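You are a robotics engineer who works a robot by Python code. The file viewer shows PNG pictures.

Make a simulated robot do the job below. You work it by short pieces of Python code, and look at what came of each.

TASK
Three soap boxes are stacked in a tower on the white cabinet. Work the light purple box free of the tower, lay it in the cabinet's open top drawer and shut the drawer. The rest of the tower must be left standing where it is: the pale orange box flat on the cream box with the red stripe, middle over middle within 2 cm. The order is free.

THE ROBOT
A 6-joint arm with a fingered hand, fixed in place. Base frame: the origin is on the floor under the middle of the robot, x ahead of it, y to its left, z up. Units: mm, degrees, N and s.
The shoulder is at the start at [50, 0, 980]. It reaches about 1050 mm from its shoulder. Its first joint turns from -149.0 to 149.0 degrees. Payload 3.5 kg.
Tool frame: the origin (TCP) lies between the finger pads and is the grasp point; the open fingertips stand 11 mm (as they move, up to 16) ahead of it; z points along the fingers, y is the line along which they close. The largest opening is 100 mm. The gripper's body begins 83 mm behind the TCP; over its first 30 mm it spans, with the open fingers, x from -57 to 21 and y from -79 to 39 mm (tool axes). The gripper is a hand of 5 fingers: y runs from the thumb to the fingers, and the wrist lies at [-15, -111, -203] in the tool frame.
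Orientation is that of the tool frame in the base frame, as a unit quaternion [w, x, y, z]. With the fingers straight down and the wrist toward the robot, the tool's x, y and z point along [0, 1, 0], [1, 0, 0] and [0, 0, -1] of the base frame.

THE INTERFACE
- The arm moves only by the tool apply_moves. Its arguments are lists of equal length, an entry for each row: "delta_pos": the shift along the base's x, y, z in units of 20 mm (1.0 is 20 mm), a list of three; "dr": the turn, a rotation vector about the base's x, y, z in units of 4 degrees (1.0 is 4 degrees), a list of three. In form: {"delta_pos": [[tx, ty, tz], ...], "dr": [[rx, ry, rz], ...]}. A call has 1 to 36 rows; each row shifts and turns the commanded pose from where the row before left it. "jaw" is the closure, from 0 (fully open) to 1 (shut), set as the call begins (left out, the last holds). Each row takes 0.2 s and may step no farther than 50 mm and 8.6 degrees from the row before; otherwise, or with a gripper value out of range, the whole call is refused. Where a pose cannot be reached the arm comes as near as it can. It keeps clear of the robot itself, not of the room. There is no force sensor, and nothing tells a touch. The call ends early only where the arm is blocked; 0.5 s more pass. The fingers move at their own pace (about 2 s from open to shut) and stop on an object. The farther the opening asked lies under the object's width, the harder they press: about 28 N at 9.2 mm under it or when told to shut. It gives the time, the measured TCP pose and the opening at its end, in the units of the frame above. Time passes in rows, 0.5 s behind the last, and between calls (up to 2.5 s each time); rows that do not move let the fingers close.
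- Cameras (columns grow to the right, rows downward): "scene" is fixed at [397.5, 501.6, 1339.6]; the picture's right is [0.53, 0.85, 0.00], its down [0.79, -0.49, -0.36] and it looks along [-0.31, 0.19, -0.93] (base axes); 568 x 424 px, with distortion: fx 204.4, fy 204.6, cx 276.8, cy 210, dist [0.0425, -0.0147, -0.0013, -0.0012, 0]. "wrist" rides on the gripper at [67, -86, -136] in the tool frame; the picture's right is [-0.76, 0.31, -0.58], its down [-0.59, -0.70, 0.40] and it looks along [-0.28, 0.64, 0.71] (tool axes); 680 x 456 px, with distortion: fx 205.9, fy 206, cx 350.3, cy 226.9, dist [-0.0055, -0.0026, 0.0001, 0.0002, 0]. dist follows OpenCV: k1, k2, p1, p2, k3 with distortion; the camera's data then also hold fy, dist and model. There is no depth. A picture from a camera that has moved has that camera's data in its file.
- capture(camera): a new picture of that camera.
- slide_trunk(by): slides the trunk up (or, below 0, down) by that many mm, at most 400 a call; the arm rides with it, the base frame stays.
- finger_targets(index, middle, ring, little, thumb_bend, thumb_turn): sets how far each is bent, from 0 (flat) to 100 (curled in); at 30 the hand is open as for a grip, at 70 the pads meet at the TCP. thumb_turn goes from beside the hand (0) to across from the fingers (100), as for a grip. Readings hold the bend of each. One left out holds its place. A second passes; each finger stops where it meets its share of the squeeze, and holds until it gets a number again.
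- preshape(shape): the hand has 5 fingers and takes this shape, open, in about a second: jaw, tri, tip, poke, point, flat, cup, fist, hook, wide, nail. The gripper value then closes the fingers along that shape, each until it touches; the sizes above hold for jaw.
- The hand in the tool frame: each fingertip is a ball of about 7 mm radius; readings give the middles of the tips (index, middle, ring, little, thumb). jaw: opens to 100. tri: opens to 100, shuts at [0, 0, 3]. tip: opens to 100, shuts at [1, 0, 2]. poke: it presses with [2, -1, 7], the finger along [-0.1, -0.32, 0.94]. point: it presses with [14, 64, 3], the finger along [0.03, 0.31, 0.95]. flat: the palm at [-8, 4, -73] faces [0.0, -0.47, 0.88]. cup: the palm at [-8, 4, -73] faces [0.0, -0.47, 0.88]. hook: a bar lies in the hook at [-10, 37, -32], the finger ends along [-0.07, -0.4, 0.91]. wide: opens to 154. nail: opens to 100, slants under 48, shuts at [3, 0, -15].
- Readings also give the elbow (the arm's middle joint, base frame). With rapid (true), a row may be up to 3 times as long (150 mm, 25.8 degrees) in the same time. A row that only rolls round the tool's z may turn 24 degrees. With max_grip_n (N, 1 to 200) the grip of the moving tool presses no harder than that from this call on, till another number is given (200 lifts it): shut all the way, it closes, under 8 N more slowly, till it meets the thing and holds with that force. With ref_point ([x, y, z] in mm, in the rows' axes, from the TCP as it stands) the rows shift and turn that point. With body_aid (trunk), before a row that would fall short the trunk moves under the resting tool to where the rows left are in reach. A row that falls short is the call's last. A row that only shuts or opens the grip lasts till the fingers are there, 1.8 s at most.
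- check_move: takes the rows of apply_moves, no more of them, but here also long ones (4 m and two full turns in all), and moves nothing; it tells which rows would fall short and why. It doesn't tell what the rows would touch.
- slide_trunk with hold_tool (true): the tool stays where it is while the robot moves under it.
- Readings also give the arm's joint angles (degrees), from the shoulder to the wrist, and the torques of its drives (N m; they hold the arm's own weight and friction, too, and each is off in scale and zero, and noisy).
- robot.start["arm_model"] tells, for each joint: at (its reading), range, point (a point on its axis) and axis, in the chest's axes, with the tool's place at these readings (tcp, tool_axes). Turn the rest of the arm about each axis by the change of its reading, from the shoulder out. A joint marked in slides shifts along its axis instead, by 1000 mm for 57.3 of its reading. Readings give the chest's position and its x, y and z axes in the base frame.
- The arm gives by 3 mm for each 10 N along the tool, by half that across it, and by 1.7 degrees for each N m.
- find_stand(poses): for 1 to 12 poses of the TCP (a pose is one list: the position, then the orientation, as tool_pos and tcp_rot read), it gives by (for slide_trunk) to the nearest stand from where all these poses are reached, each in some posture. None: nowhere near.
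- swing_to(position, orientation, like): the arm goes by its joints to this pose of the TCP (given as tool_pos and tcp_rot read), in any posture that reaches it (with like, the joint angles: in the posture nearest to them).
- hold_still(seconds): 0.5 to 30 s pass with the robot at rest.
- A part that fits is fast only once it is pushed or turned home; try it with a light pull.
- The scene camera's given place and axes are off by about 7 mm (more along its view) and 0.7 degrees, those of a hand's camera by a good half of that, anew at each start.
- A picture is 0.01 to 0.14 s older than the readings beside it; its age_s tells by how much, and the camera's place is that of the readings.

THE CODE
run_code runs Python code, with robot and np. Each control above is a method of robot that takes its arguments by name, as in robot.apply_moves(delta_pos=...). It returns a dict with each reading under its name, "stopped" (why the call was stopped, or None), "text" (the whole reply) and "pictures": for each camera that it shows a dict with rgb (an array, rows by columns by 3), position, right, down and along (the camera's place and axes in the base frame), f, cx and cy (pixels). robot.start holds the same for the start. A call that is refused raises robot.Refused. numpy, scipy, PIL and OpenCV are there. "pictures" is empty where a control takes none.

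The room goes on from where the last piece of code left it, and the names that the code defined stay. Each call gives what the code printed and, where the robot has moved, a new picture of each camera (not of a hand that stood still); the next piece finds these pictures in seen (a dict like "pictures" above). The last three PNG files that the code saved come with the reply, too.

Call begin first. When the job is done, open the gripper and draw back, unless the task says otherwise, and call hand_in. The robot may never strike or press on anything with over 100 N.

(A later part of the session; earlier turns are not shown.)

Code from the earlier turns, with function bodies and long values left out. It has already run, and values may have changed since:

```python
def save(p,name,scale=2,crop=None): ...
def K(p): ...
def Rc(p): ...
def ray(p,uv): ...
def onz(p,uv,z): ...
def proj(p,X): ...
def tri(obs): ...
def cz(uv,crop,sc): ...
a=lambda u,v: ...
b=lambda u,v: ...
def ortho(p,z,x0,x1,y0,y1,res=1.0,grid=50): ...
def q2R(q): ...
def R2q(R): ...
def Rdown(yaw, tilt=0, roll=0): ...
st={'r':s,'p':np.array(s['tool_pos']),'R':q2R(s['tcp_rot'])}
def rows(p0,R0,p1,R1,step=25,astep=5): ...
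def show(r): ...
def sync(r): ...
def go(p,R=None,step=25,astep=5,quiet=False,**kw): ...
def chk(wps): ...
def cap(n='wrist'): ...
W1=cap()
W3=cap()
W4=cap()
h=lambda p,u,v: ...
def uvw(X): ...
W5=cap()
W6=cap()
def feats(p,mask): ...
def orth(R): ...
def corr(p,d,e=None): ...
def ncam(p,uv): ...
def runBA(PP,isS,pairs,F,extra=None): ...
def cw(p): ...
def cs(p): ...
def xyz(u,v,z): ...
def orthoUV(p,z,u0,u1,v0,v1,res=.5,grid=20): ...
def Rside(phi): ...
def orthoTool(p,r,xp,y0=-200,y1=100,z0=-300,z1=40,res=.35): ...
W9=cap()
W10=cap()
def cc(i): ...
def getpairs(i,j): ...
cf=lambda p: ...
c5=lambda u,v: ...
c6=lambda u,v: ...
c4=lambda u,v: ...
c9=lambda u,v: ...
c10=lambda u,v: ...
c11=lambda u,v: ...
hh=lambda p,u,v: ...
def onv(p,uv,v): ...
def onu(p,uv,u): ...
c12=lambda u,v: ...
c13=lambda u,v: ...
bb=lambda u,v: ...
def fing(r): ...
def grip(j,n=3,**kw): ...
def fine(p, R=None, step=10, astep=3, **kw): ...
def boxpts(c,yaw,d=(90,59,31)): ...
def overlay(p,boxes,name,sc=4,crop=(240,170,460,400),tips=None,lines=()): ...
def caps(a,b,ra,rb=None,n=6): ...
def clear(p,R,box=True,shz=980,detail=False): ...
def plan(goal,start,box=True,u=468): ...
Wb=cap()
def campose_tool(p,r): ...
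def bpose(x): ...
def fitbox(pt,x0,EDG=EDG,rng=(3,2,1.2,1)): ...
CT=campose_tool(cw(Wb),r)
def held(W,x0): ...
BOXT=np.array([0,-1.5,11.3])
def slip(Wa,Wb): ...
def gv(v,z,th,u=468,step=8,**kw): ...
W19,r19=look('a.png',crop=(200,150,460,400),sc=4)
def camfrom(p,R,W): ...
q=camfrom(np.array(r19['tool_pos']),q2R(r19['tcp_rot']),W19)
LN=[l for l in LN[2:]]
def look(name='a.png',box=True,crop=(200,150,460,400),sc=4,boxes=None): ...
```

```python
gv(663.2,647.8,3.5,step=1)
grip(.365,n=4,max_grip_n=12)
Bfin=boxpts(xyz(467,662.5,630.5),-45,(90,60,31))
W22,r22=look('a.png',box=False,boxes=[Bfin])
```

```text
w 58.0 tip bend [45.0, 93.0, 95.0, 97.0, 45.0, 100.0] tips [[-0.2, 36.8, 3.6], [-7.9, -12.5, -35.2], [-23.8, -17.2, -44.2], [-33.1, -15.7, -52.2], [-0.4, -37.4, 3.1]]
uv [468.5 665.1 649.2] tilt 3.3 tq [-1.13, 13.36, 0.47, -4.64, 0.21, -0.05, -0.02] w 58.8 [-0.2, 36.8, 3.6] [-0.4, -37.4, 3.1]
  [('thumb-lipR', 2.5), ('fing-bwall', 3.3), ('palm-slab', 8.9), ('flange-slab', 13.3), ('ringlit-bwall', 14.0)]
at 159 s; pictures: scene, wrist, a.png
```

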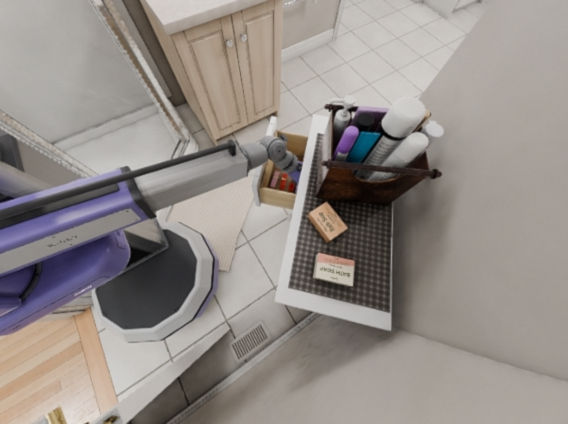

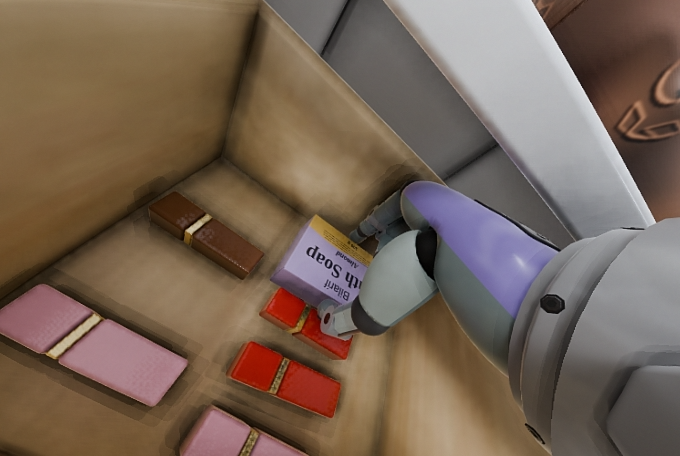

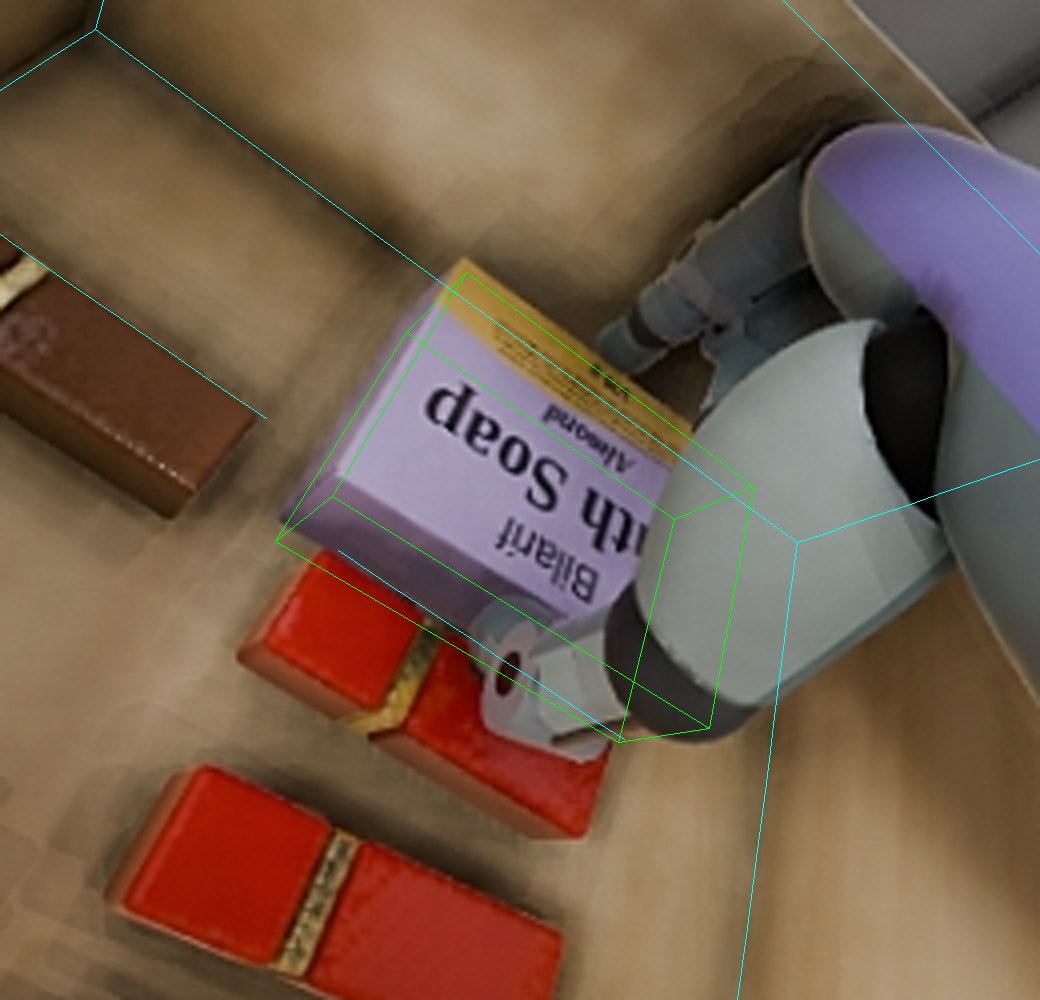

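```python
gv(663.2,653,4.5,step=2);look('a.png',box=False,boxes=[Bfin])
gv(663.2,660,9,step=2);W23,r23=look('b.png',box=False,boxes=[Bfin])
```

```text
uv [467.7 665.1 650.8] tilt 4.4 tq [0.4, 19.28, 0.57, -4.78, -0.47, 0.41, 0.04] w 64.2 [0.5, 38.3, 3.0] [0.3, -39.5, 3.2]
  [('thumb-lipR', 3.5), ('fing-bwall', 3.9), ('palm-slab', 8.6), ('ringlit-bwall', 14.7), ('flange-slab', 15.9)]
uv [468.  664.5 658.2] tilt 9.0 tq [0.47, 19.04, 0.51, -5.4, -0.52, 0.4, 0.05] w 64.2 [0.5, 38.3, 3.0] [0.3, -39.5, 3.2]
  [('fing-bwall', 6.3), ('palm-slab', 7.7), ('thumb-lipR', 7.9), ('ringlit-bwall', 18.7), ('cam-panel', 26.0)]
at 162 s; pictures: scene, wrist, a.png, b.png
```

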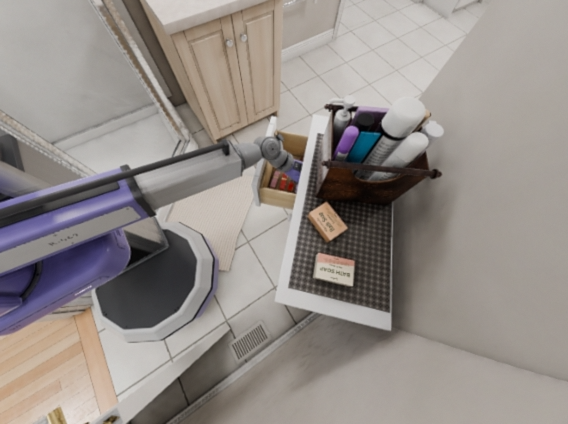

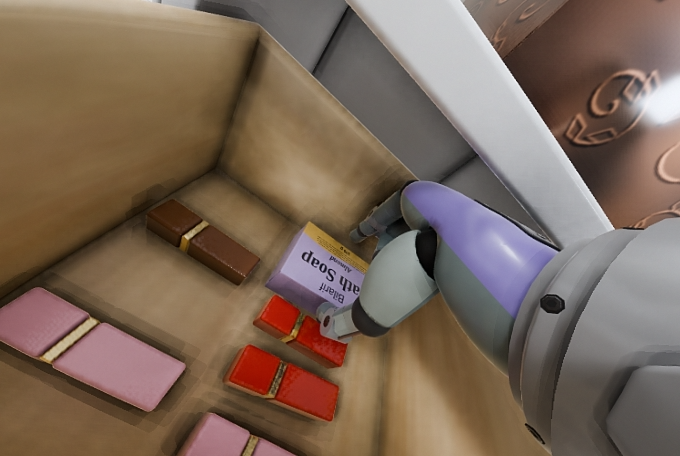

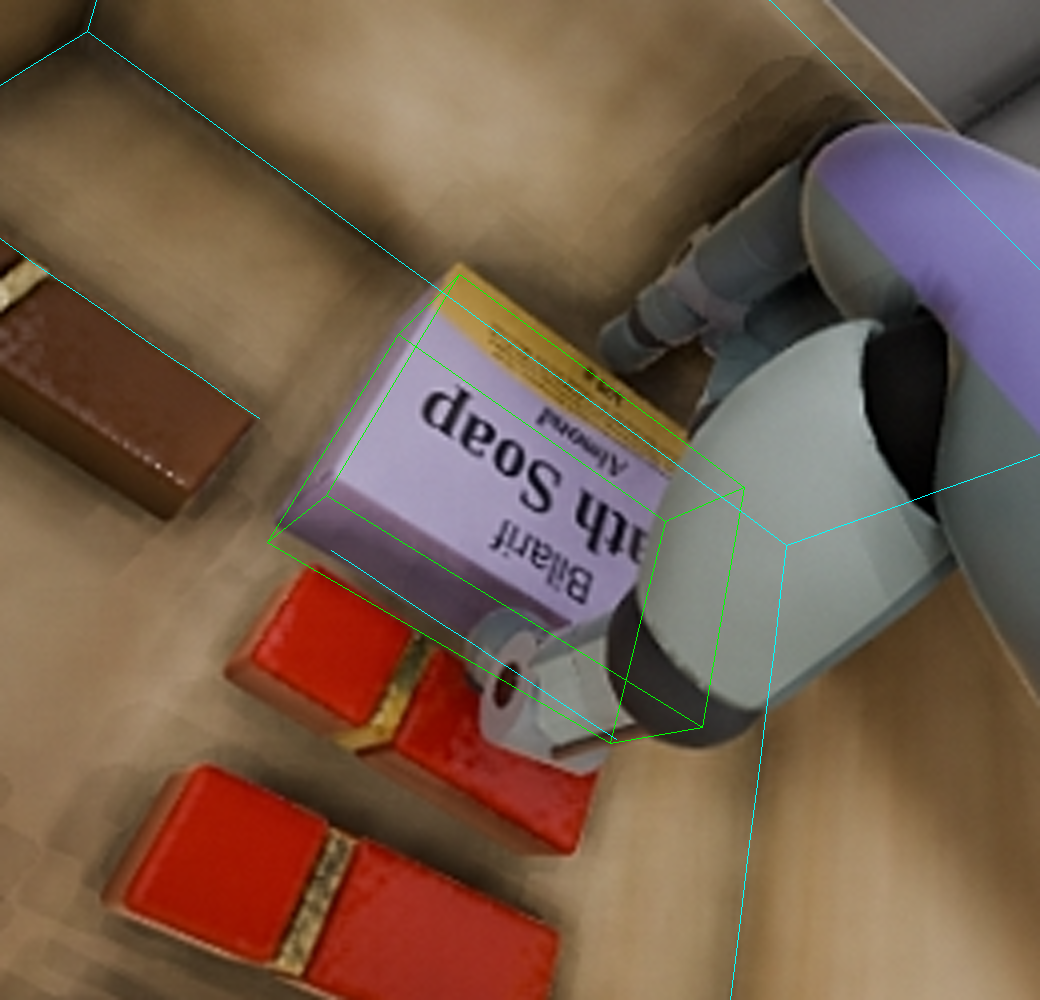

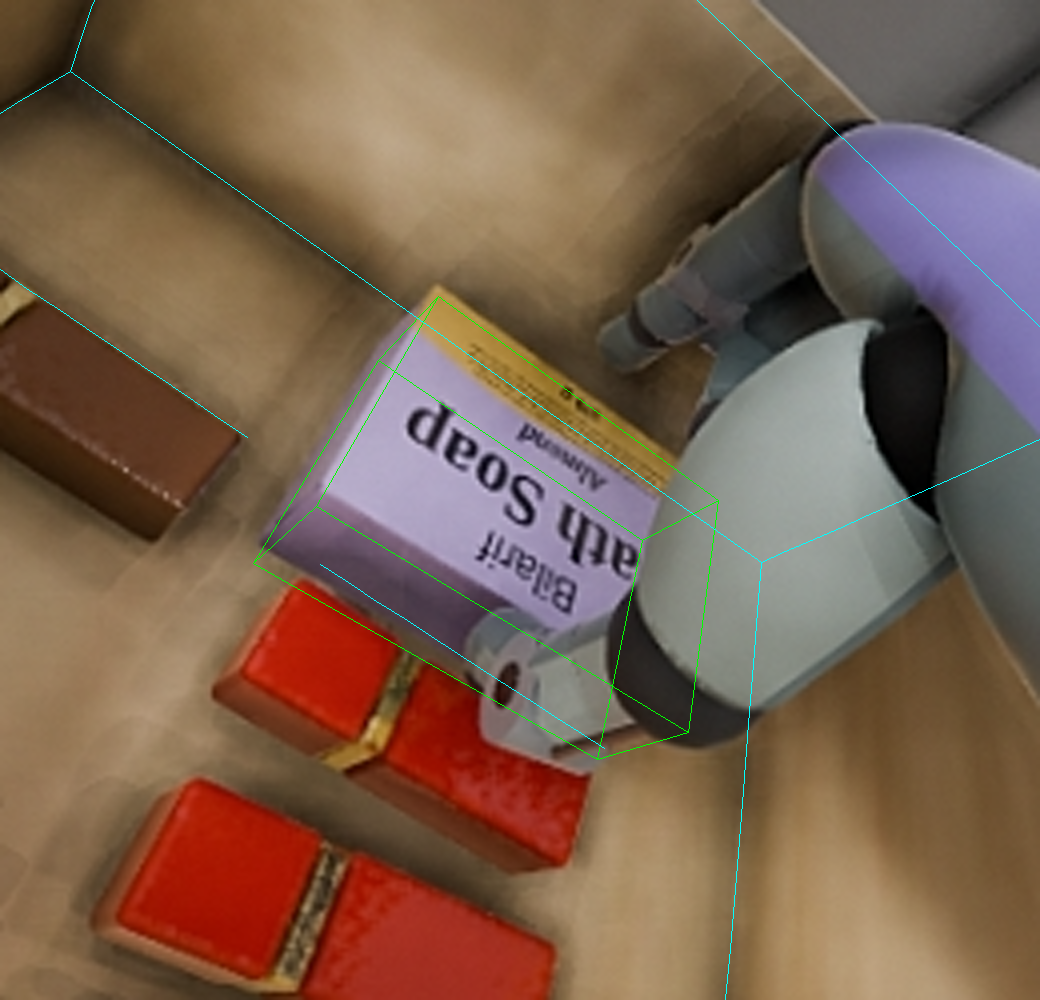

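```python
gv(660,666,13,step=3);gv(654,670,14,step=3);gv(644,672,12.5,step=4)
gv(632,674,10,step=4,jaw=.55);gv(620,675,6,step=4);print(st['r']['joint torques'])
gv(612,678,4.5,step=4);gv(604,683,4,step=4);gv(599,691,5.5,step=5);gv(597,705,8,step=6);gv(594,720,9,step=6);print(st['r']['joint torques'])
gv(587,742,9);gv(582,780,8);r=gv(572,850,8,step=12);show(r)
W24,r24=look('a.png',box=False,boxes=[boxpts(xyz(467,665,630.5),-45,(90,60,31))],crop=(130,150,400,400))
```

```text
[0.12, 18.84, 0.58, -4.59, -0.48, 0.33, 0.0]
[0.43, 17.98, 0.53, -3.09, -0.52, 0.29, 0.0]
t 176.7 pos [73.4, 735.9, 849.5] rot [0.025, 0.38, 0.922, 0.064] w 45.6 stopped None
  j [-95.6, 95.2, 0.0, 8.6, -36.0, -67.2, 56.5] tq [0.26, 17.55, 0.45, 2.11, -0.55, 0.42, 0.03] trunk [-475.0, 235.0]
uv [468.5 572.4 849. ] tilt 7.9 tq [0.44, 17.12, 0.53, 2.32, -0.58, 0.47, 0.04] w 45.6 [-0.4, 29.2, 3.4] [0.1, -30.7, 2.2]
  [('fing-caddy', 46.4), ('fing-slab', 54.7), ('ringlit-caddy', 57.9), ('thumb-panel', 64.0), ('palm-caddy', 64.2)]
at 177 s; pictures: scene, wrist, a.png
```

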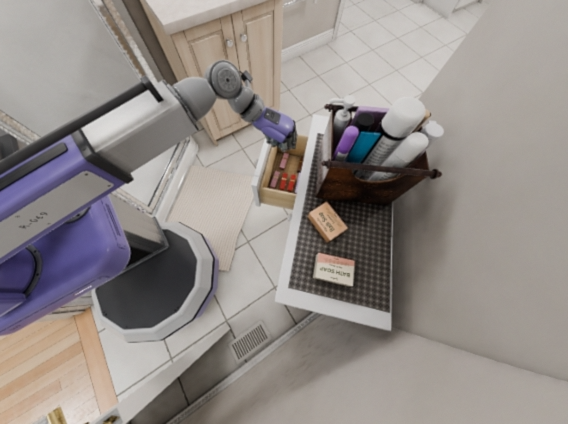

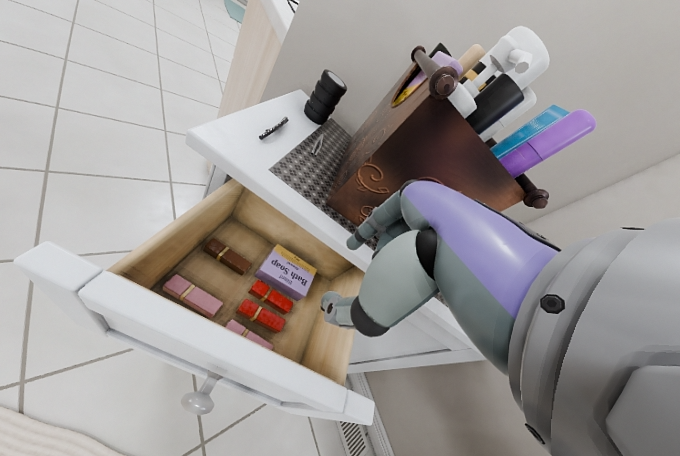

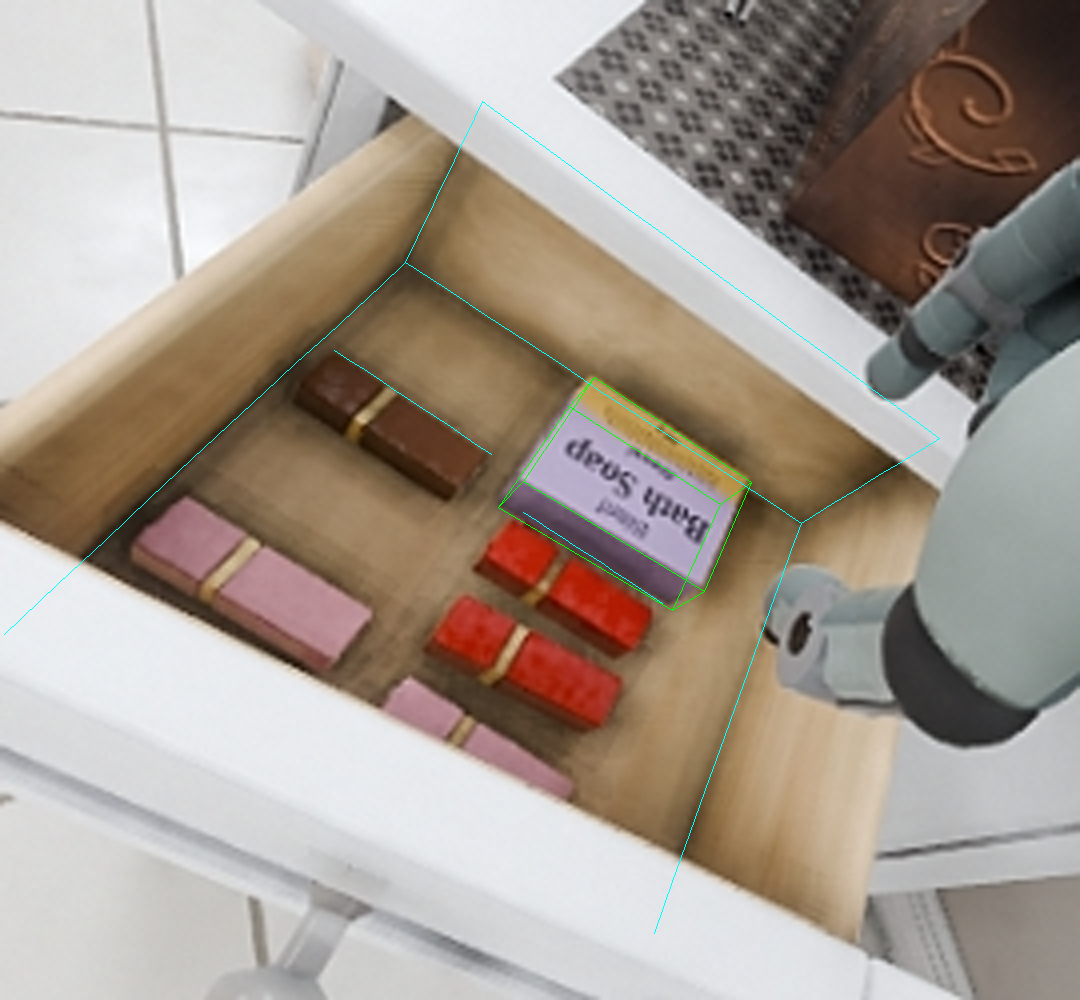

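```python
print('right knob',*[ (uvw(a_) if i==0 else a_) for i,a_ in enumerate(tri([hh(W5,553,521),hh(W4,435,452),hh(W6,646,636),hh(W1,220,525),hh(W3,327,424)]))])
w2=[(xyz(425,430,860),Rdown(45,35)),(xyz(425,430,760),Rdown(45,60)),(xyz(425,440,700),Rdown(45,72)),(xyz(425,670,700),Rdown(45,72))]
chk(w2)
go(*w2[0],step=20,astep=3);r=robot.preshape(shape='poke');fing(r)
go(*w2[1],step=15,astep=3);robot.hold_still(seconds=.5);W25=cap()
go(*w2[2],step=15,astep=3);r=robot.hold_still(seconds=.5);W26=cap();fing(r)
save(W25,'a.png',2);save(W26,'b.png',2)
```

```text
right knob [310.4 636.2 675.8] [1.  1.7 3.1 3.3 1.2]
every row is in reach
fingertips at the last pose, as now bent (base frame): [[184.0, 784.0, 726.0], [157.0, 745.0, 698.0], [160.0, 728.0, 696.0], [162.0, 716.0, 699.0], [169.0, 770.0, 669.0]]
t 179.6 pos [4.0, 607.3, 857.7] rot [0.113, 0.365, 0.881, 0.279] w 45.6 stopped None
  j [-112.0, 87.9, 0.0, 0.2, -71.4, -67.3, 85.0] tq [0.86, 13.95, 0.49, -1.03, -0.92, 0.02, 0.03] trunk [-475.0, 235.0]
  err [ 0.5  2.7 -2.3] [0.2 0.2 0.1]
w 0.1 poke bend [70.0, 87.0, 88.0, 90.0, 100.0, 92.0] tips [[1.8, 7.0, 2.0], [-8.9, -8.7, -25.2], [-24.6, -12.9, -32.2], [-37.2, -12.0, -40.0], [11.1, 0.8, -36.4]]
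t 183.6 pos [4.0, 604.8, 758.8] rot [0.189, 0.33, 0.802, 0.461] w 0.1 stopped None
  j [-114.7, 65.6, 0.0, 2.2, -105.1, -74.4, 117.8] tq [0.3, 13.51, 0.46, -11.55, -0.87, -0.58, 0.01] trunk [-475.0, 235.0]
  err [ 0.5  0.2 -1.2] [-0.1  0.2  0.3]
t 186.1 pos [11.9, 612.5, 698.4] rot [0.223, 0.308, 0.749, 0.543] w 0.1 stopped None
  j [-113.1, 56.0, 0.0, 5.5, -118.2, -83.4, 129.5] tq [0.43, 13.78, 0.61, -15.42, -0.74, -0.75, 0.03] trunk [-475.0, 235.0]
  err [ 1.3  0.9 -1.6] [-0.1  0.1  0.3]
w 0.1 poke bend [72.0, 90.0, 94.0, 96.0, 100.0, 100.0] tips [[2.8, 2.4, 0.1], [-8.8, -11.2, -31.3], [-23.2, -16.0, -40.8], [-33.4, -15.3, -49.1], [6.8, -2.4, -38.8]]
at 187 s; pictures: scene, wrist, a.png, b.png
```

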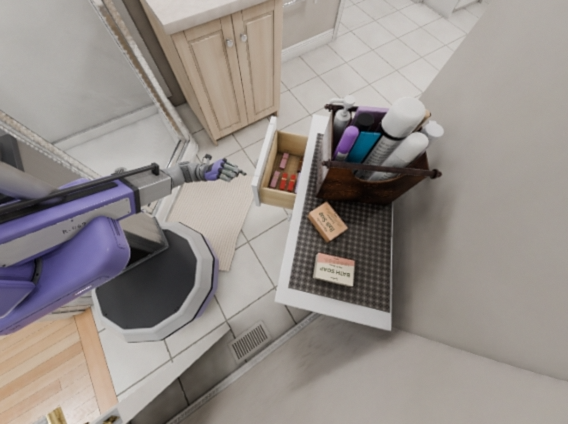

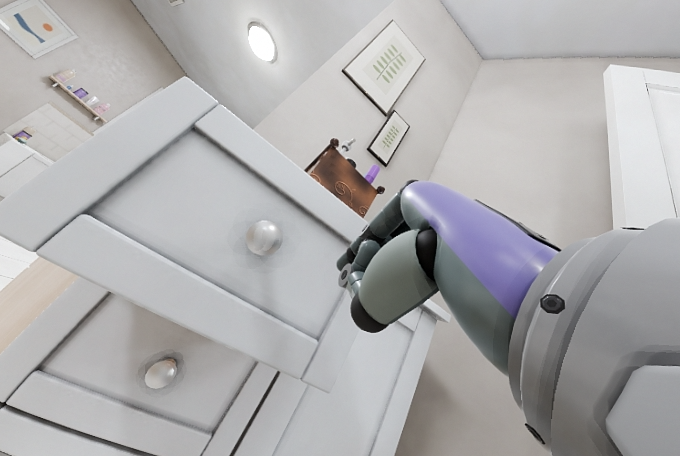

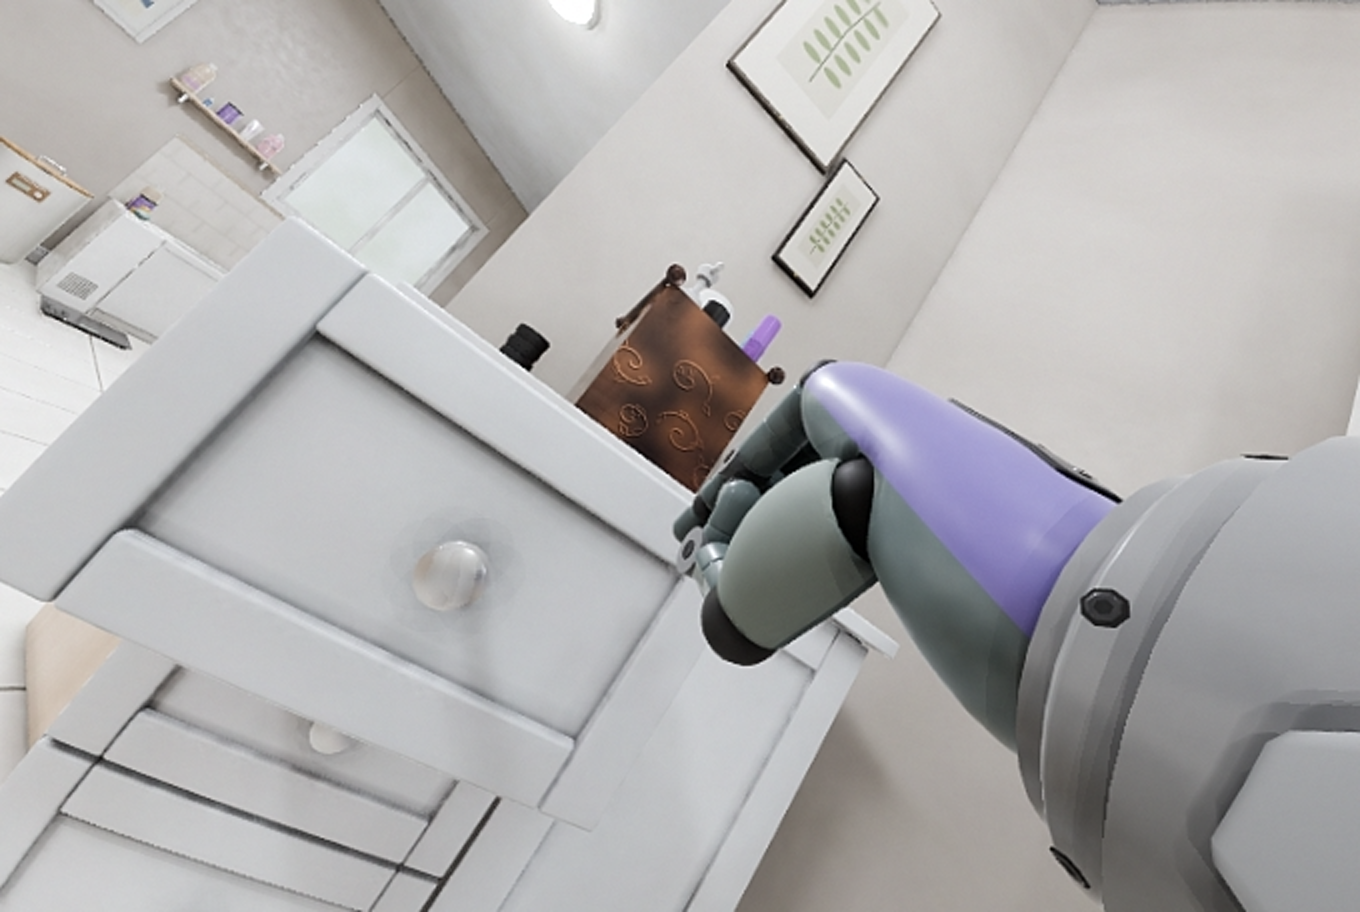

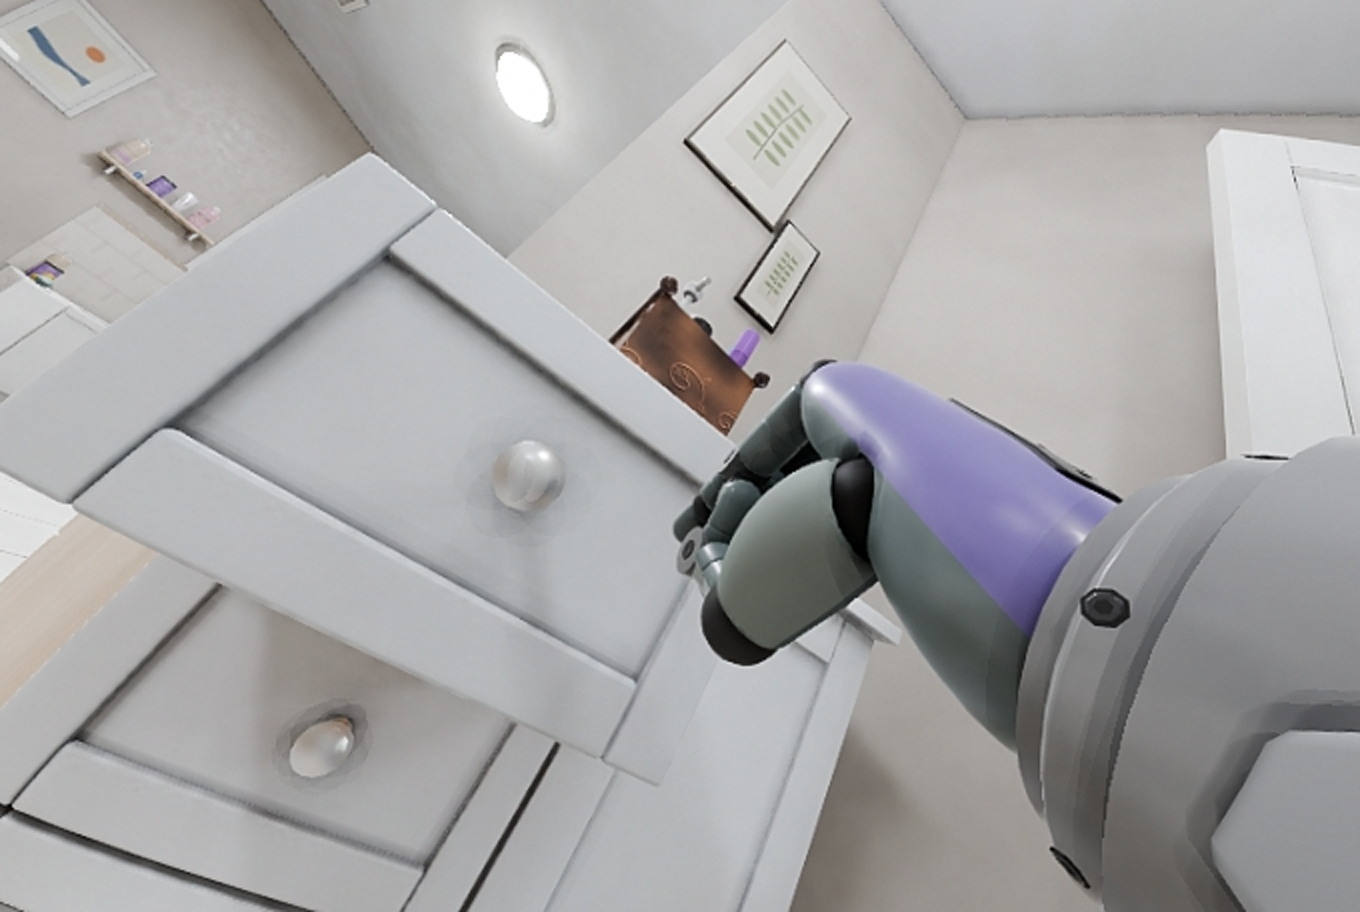

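```python
hw=lambda p,u,v:(cw(p),cz((u,v),(0,0),2))
print('top knob',uvw(tri([hw(W25,450,575),hw(W26,528,475),hh(W9,366,698),hh(W10,306,824)])[0]))
print('lower knob',onu(*hw(W26,322,747),493),uvw(tri([hw(W25,331,733),hw(W26,322,747)])[0]))
print('lower drawer seam',uvw(tri([hw(W25,104,758),hw(W26,10,807)])[0]),uvw(tri([hw(W25,424,847),hw(W26,422,866)])[0]))
print('top drawer seam',uvw(tri([hw(W25,55,600),hw(W26,74,502)])[0]),uvw(tri([hw(W25,573,742),hw(W26,636,683)])[0]))
def push(v,step=4):
    r=go(xyz(425,v,700),Rdown(45,72),step=step,quiet=True);print('cmd',v,'uv',uvw(np.array(r['tool_pos'])),'tq',r['joint torques'],'tip',r['fingertips'][0]);return r
push(485,10);push(500,2);push(520,3);W27=cap();push(580);push(635);W28=cap()
save(W28,'a.png',2)
```

```text
top knob [492.8 471.3 686.7]
lower knob [493.  937.9 376.4] [492.5 621.7 512.6]
lower drawer seam [602.4 660.7 418.2] [406.8 584.5 496.3]
top drawer seam [604.3 497.8 600.5] [390.6 496.8 634.6]
cmd 485 uv [426.2 486.6 699.3] tq [1.38, 14.03, 0.48, -13.57, -0.5, -0.51, 0.08] tip [2.8, 1.5, 0.1]
cmd 500 uv [425.7 500.6 701.1] tq [2.6, 15.34, 0.66, -11.04, -0.88, -0.59, 0.11] tip [3.7, 0.2, -1.6]
cmd 520 uv [426.  519.7 699.9] tq [3.74, 13.85, 0.47, -11.1, -0.16, -0.51, 0.0] tip [3.7, -5.8, -3.6]
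cmd 580 uv [425.5 579.5 699.2] tq [2.74, 16.93, 0.51, -10.0, -0.79, -0.48, 0.08] tip [5.1, -8.3, -4.9]
cmd 635 uv [425.7 635.3 700.2] tq [3.39, 17.36, 0.5, -9.0, -0.43, -0.64, 0.04] tip [5.1, -8.3, -4.9]
at 199 s; pictures: scene, wrist, a.png
```

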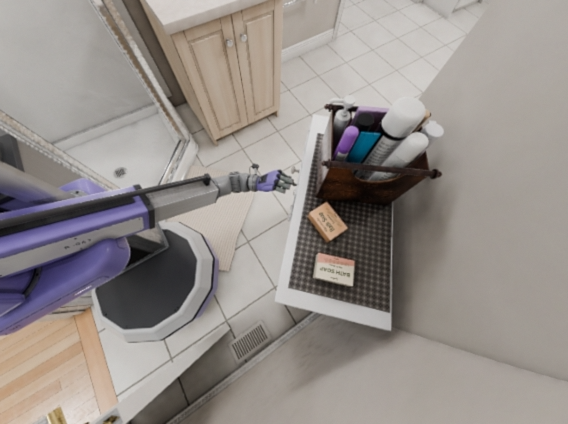

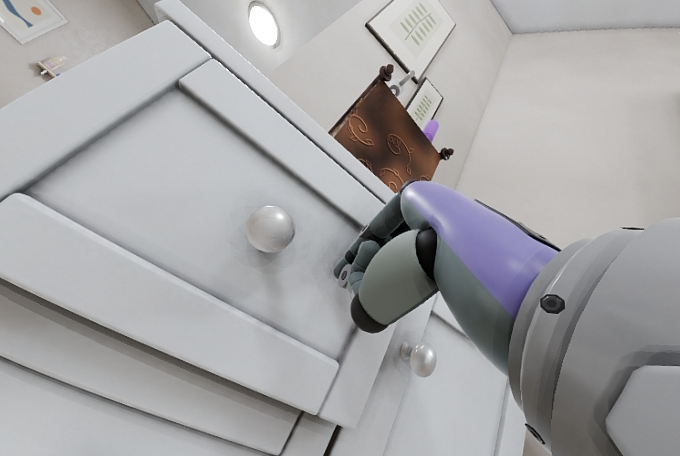

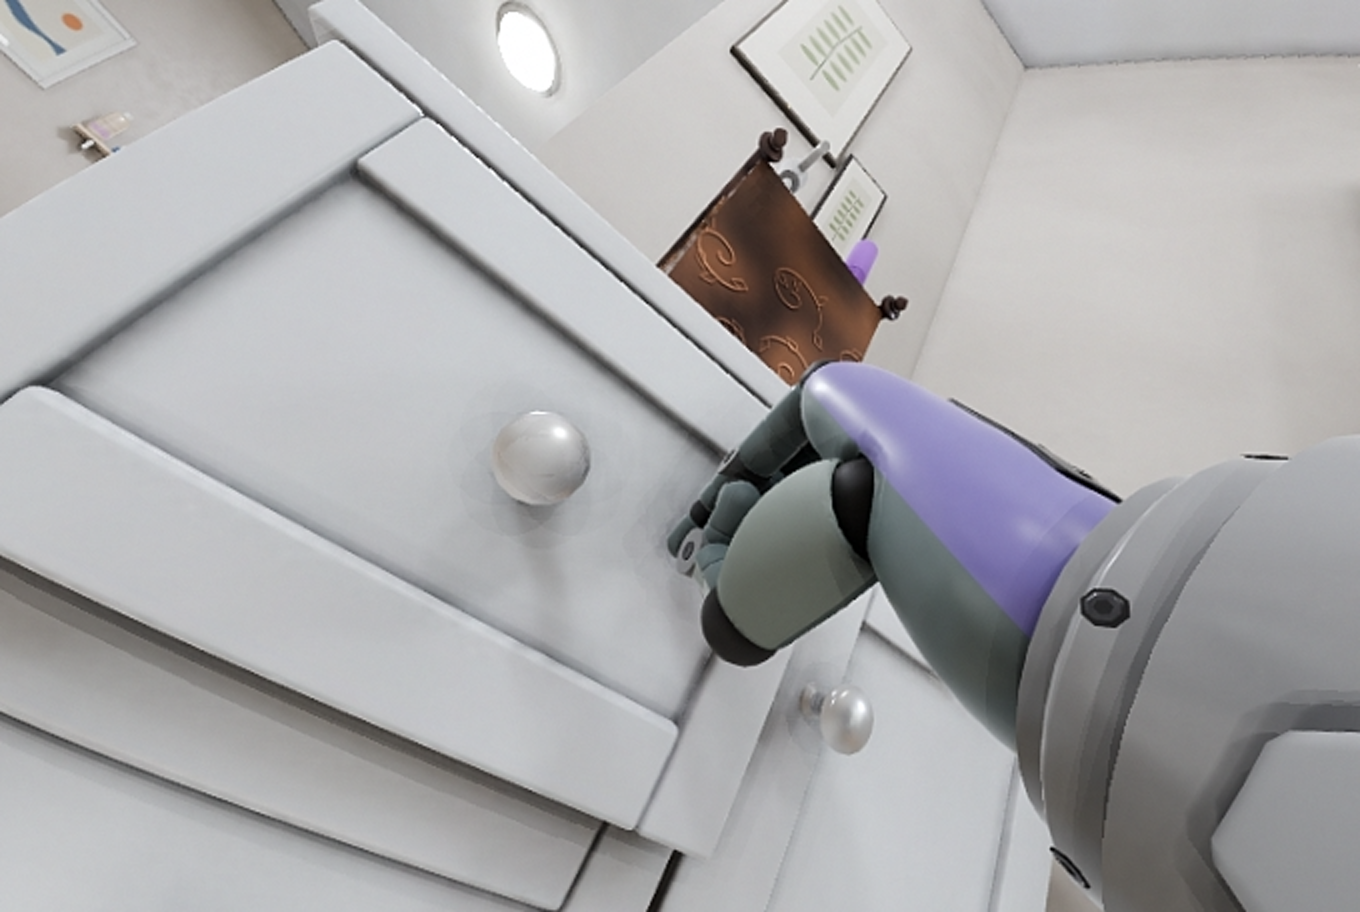

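```python
push(655,3);push(661,2)
for v in (664,667,670):
    r=push(v,1.5)
    if r['joint torques'][0]>6 or r['fingertips'][0][2]<-8: break
r=robot.hold_still(seconds=.5);W29=cap();save(W29,'a.png',2)
```

```text
cmd 655 uv [425.5 654.  699.3] tq [3.4, 17.54, 0.54, -8.61, -0.42, -0.62, 0.05] tip [5.1, -8.3, -4.9]
cmd 661 uv [425.4 658.9 700.7] tq [4.87, 17.07, 0.59, -6.59, -0.06, -0.3, -0.06] tip [5.1, -8.9, -4.7]
cmd 664 uv [425.9 659.8 701.1] tq [6.26, 16.8, 0.6, -1.11, 0.24, 0.4, -0.08] tip [4.6, -9.8, -6.1]
at 203 s; pictures: scene, wrist, a.png
```

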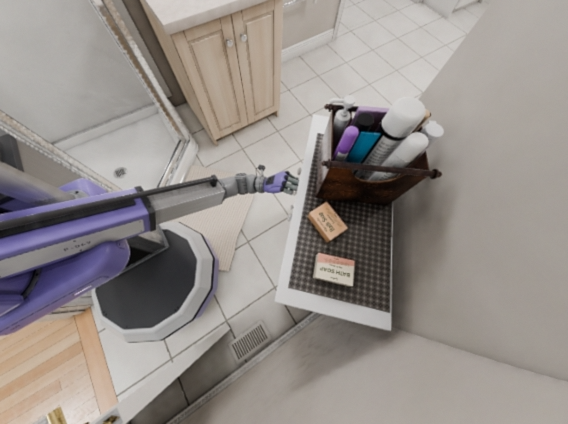

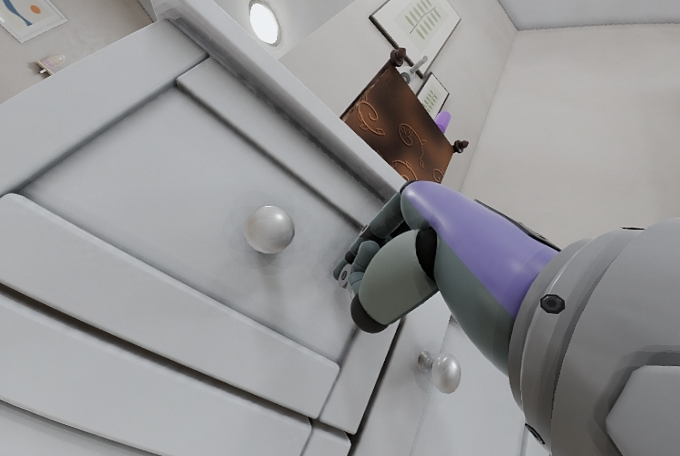

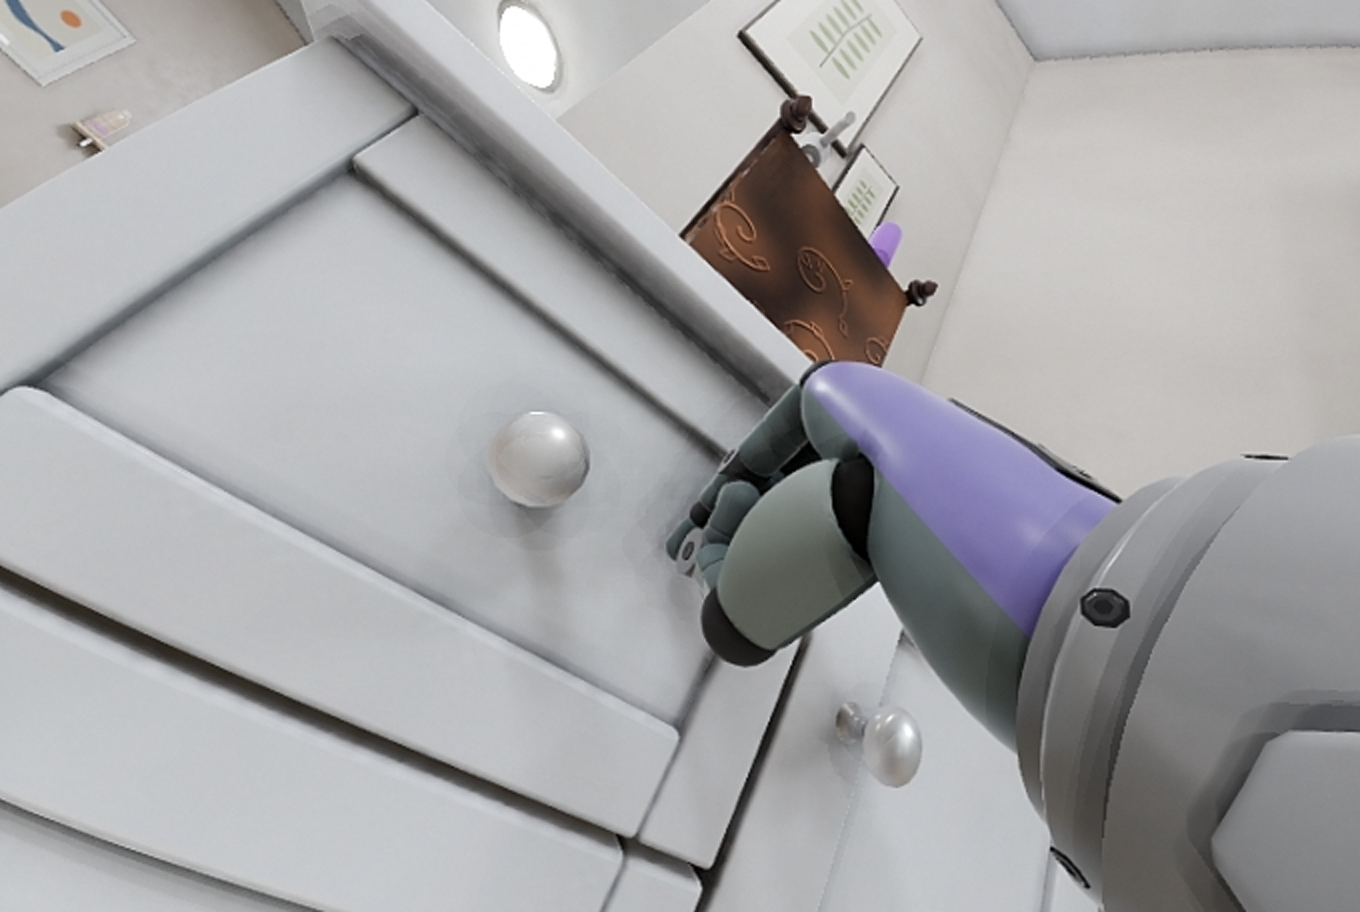

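```python
push(640,4);push(560,12);robot.hold_still(seconds=1);W30=cap()
w2=[(xyz(425,540,800),Rdown(45,45)),(xyz(400,550,900),Rdown(50,15)),(xyz(300,600,930),Rdown(75))]
chk(w2)
go(*w2[0],step=15,astep=3,quiet=True);robot.hold_still(seconds=.5);W31=cap()
go(*w2[1],step=15,astep=3,quiet=True);go(*w2[2],step=15,astep=3)
r=robot.preshape(shape='tri');grip(.2);W32=cap()
save(W30,'a.png',2);save(W31,'b.png',2)
```

```text
cmd 640 uv [424.6 642.  700.1] tq [0.43, 16.06, 0.54, -12.86, -0.64, -0.95, 0.05] tip [2.5, 2.4, -0.2]
cmd 560 uv [425.  561.4 698.6] tq [0.31, 14.94, 0.54, -13.73, -0.63, -0.96, 0.03] tip [2.5, 2.4, -0.2]
every row is in reach
fingertips at the last pose, as now bent (base frame): [[211.0, 640.0, 929.0], [219.0, 624.0, 960.0], [232.0, 616.0, 970.0], [242.0, 613.0, 978.0], [206.0, 636.0, 968.0]]
t 215.9 pos [212.8, 636.0, 928.8] rot [-0.001, 0.129, 0.992, 0.002] w 0.1 stopped None
  j [-74.1, 105.8, 0.0, 4.8, 0.8, -68.4, -1.1] tq [0.68, 15.07, 0.57, 7.34, 0.21, 0.82, 0.04] trunk [-475.0, 235.0]
  err [ 0.7 -0.4 -1.2] [0.2 0.1 0.2]
w 74.9 tri bend [40.0, 38.0, 94.0, 96.0, 38.0, 99.0] tips [[8.5, 46.1, 1.6], [-8.9, 46.7, 3.3], [-24.2, -17.2, -40.6], [-33.4, -15.3, -49.1], [-0.1, -47.8, 2.6]]
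at 219 s; pictures: scene, wrist, a.png, b.png
```

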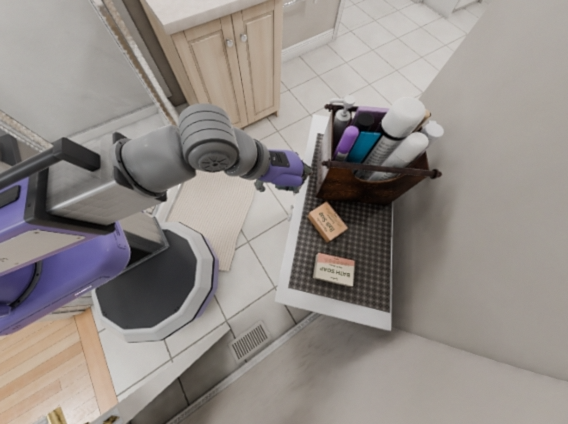

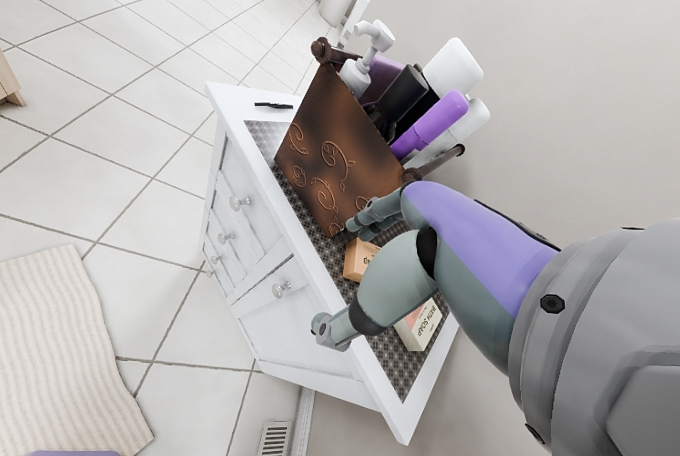

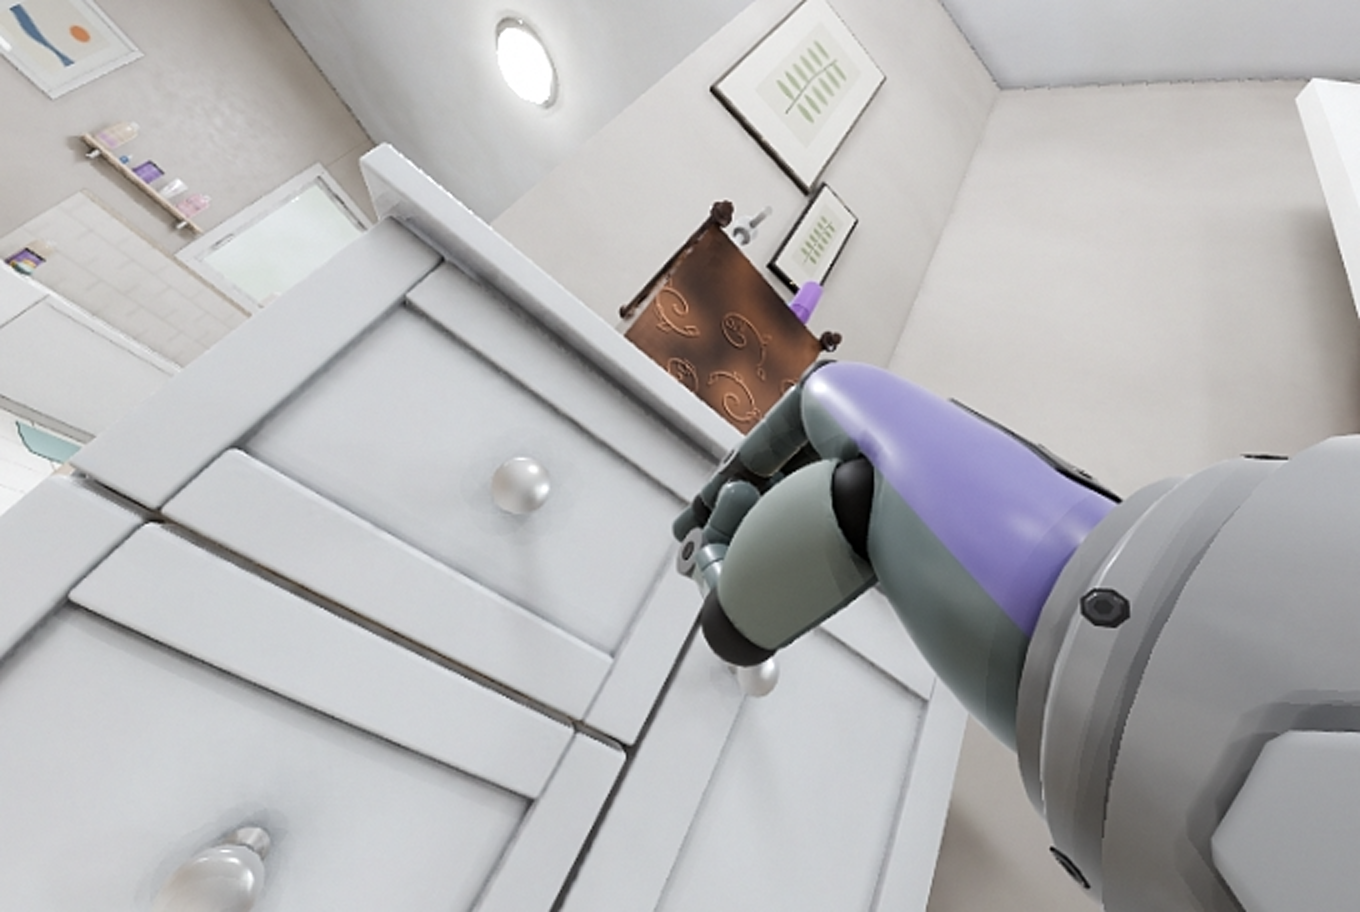

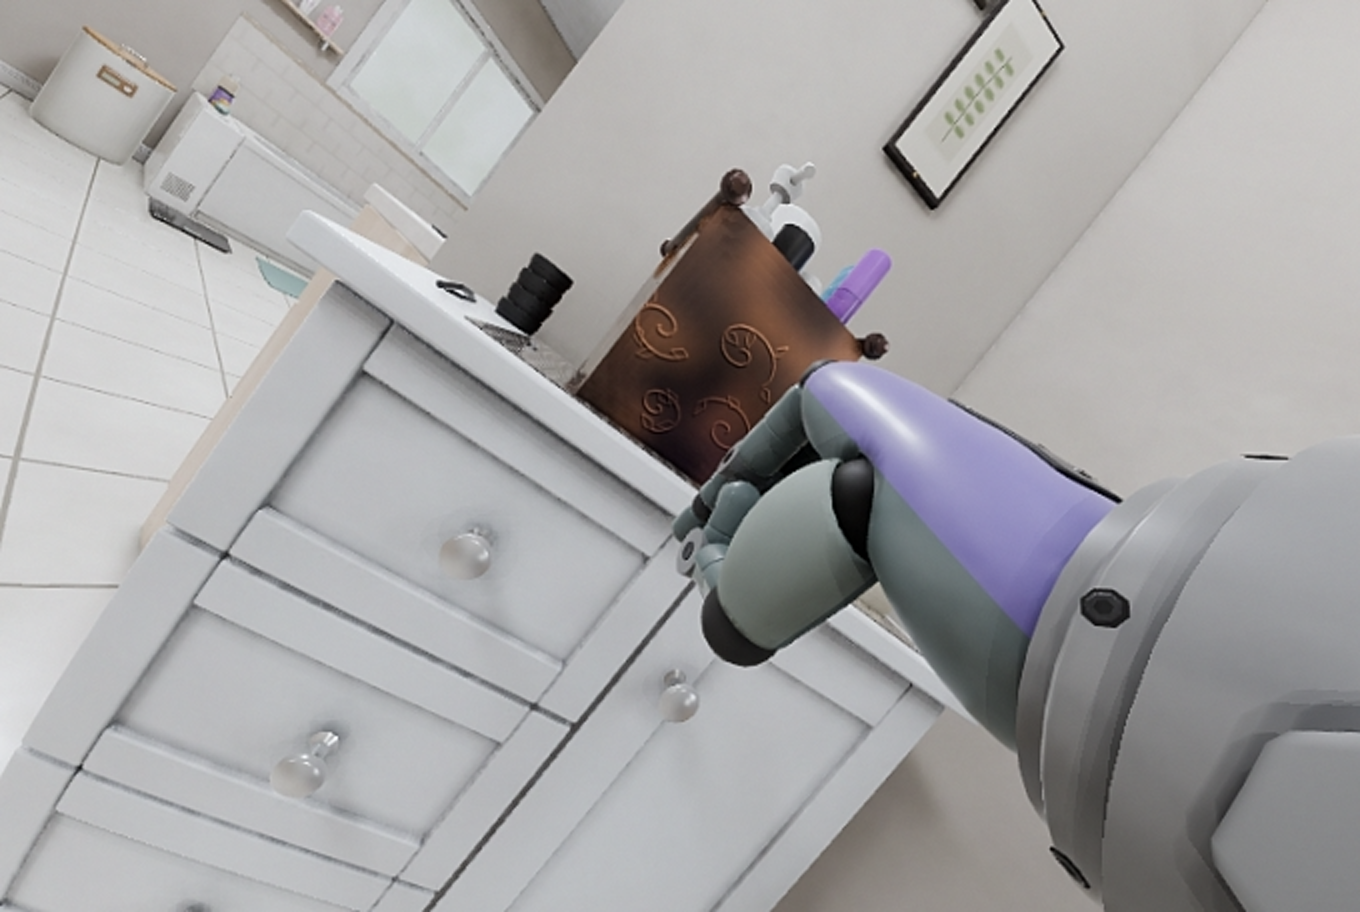

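```python
go((230,575,930),Rdown(78),step=15,quiet=True);go((350,600,925),Rdown(90),step=20,quiet=True)
robot.hold_still(seconds=.5);W33=cap()
go((335,712,900),step=15);r=robot.hold_still(seconds=.5);W34=cap()
Bo=boxpts([332.7,711.6,816.7],0,(90,60,31));Bc=boxpts([440.7,650,816.7],45.3,(90,60,31))
overlay(cw(W33),[Bo,Bc],'a.png',crop=(220,130,460,370));overlay(camfrom(np.array(r['tool_pos']),q2R(r['tcp_rot']),W34),[Bo,Bc],'b.png',crop=(220,200,470,456))
```

```text
t 224.9 pos [335.4, 712.4, 898.8] rot [0.0, 0.003, 1.0, 0.0] w 74.9 stopped None
  j [-63.4, 100.5, 0.0, 11.5, 16.9, -67.2, -28.1] tq [-0.18, 19.13, 0.71, 5.12, 0.59, 0.7, 0.1] trunk [-475.0, 235.0]
  err [ 0.4  0.4 -1.2] [ 0.   0.  -0.3]
at 225 s; pictures: scene, wrist, a.png, b.png
```

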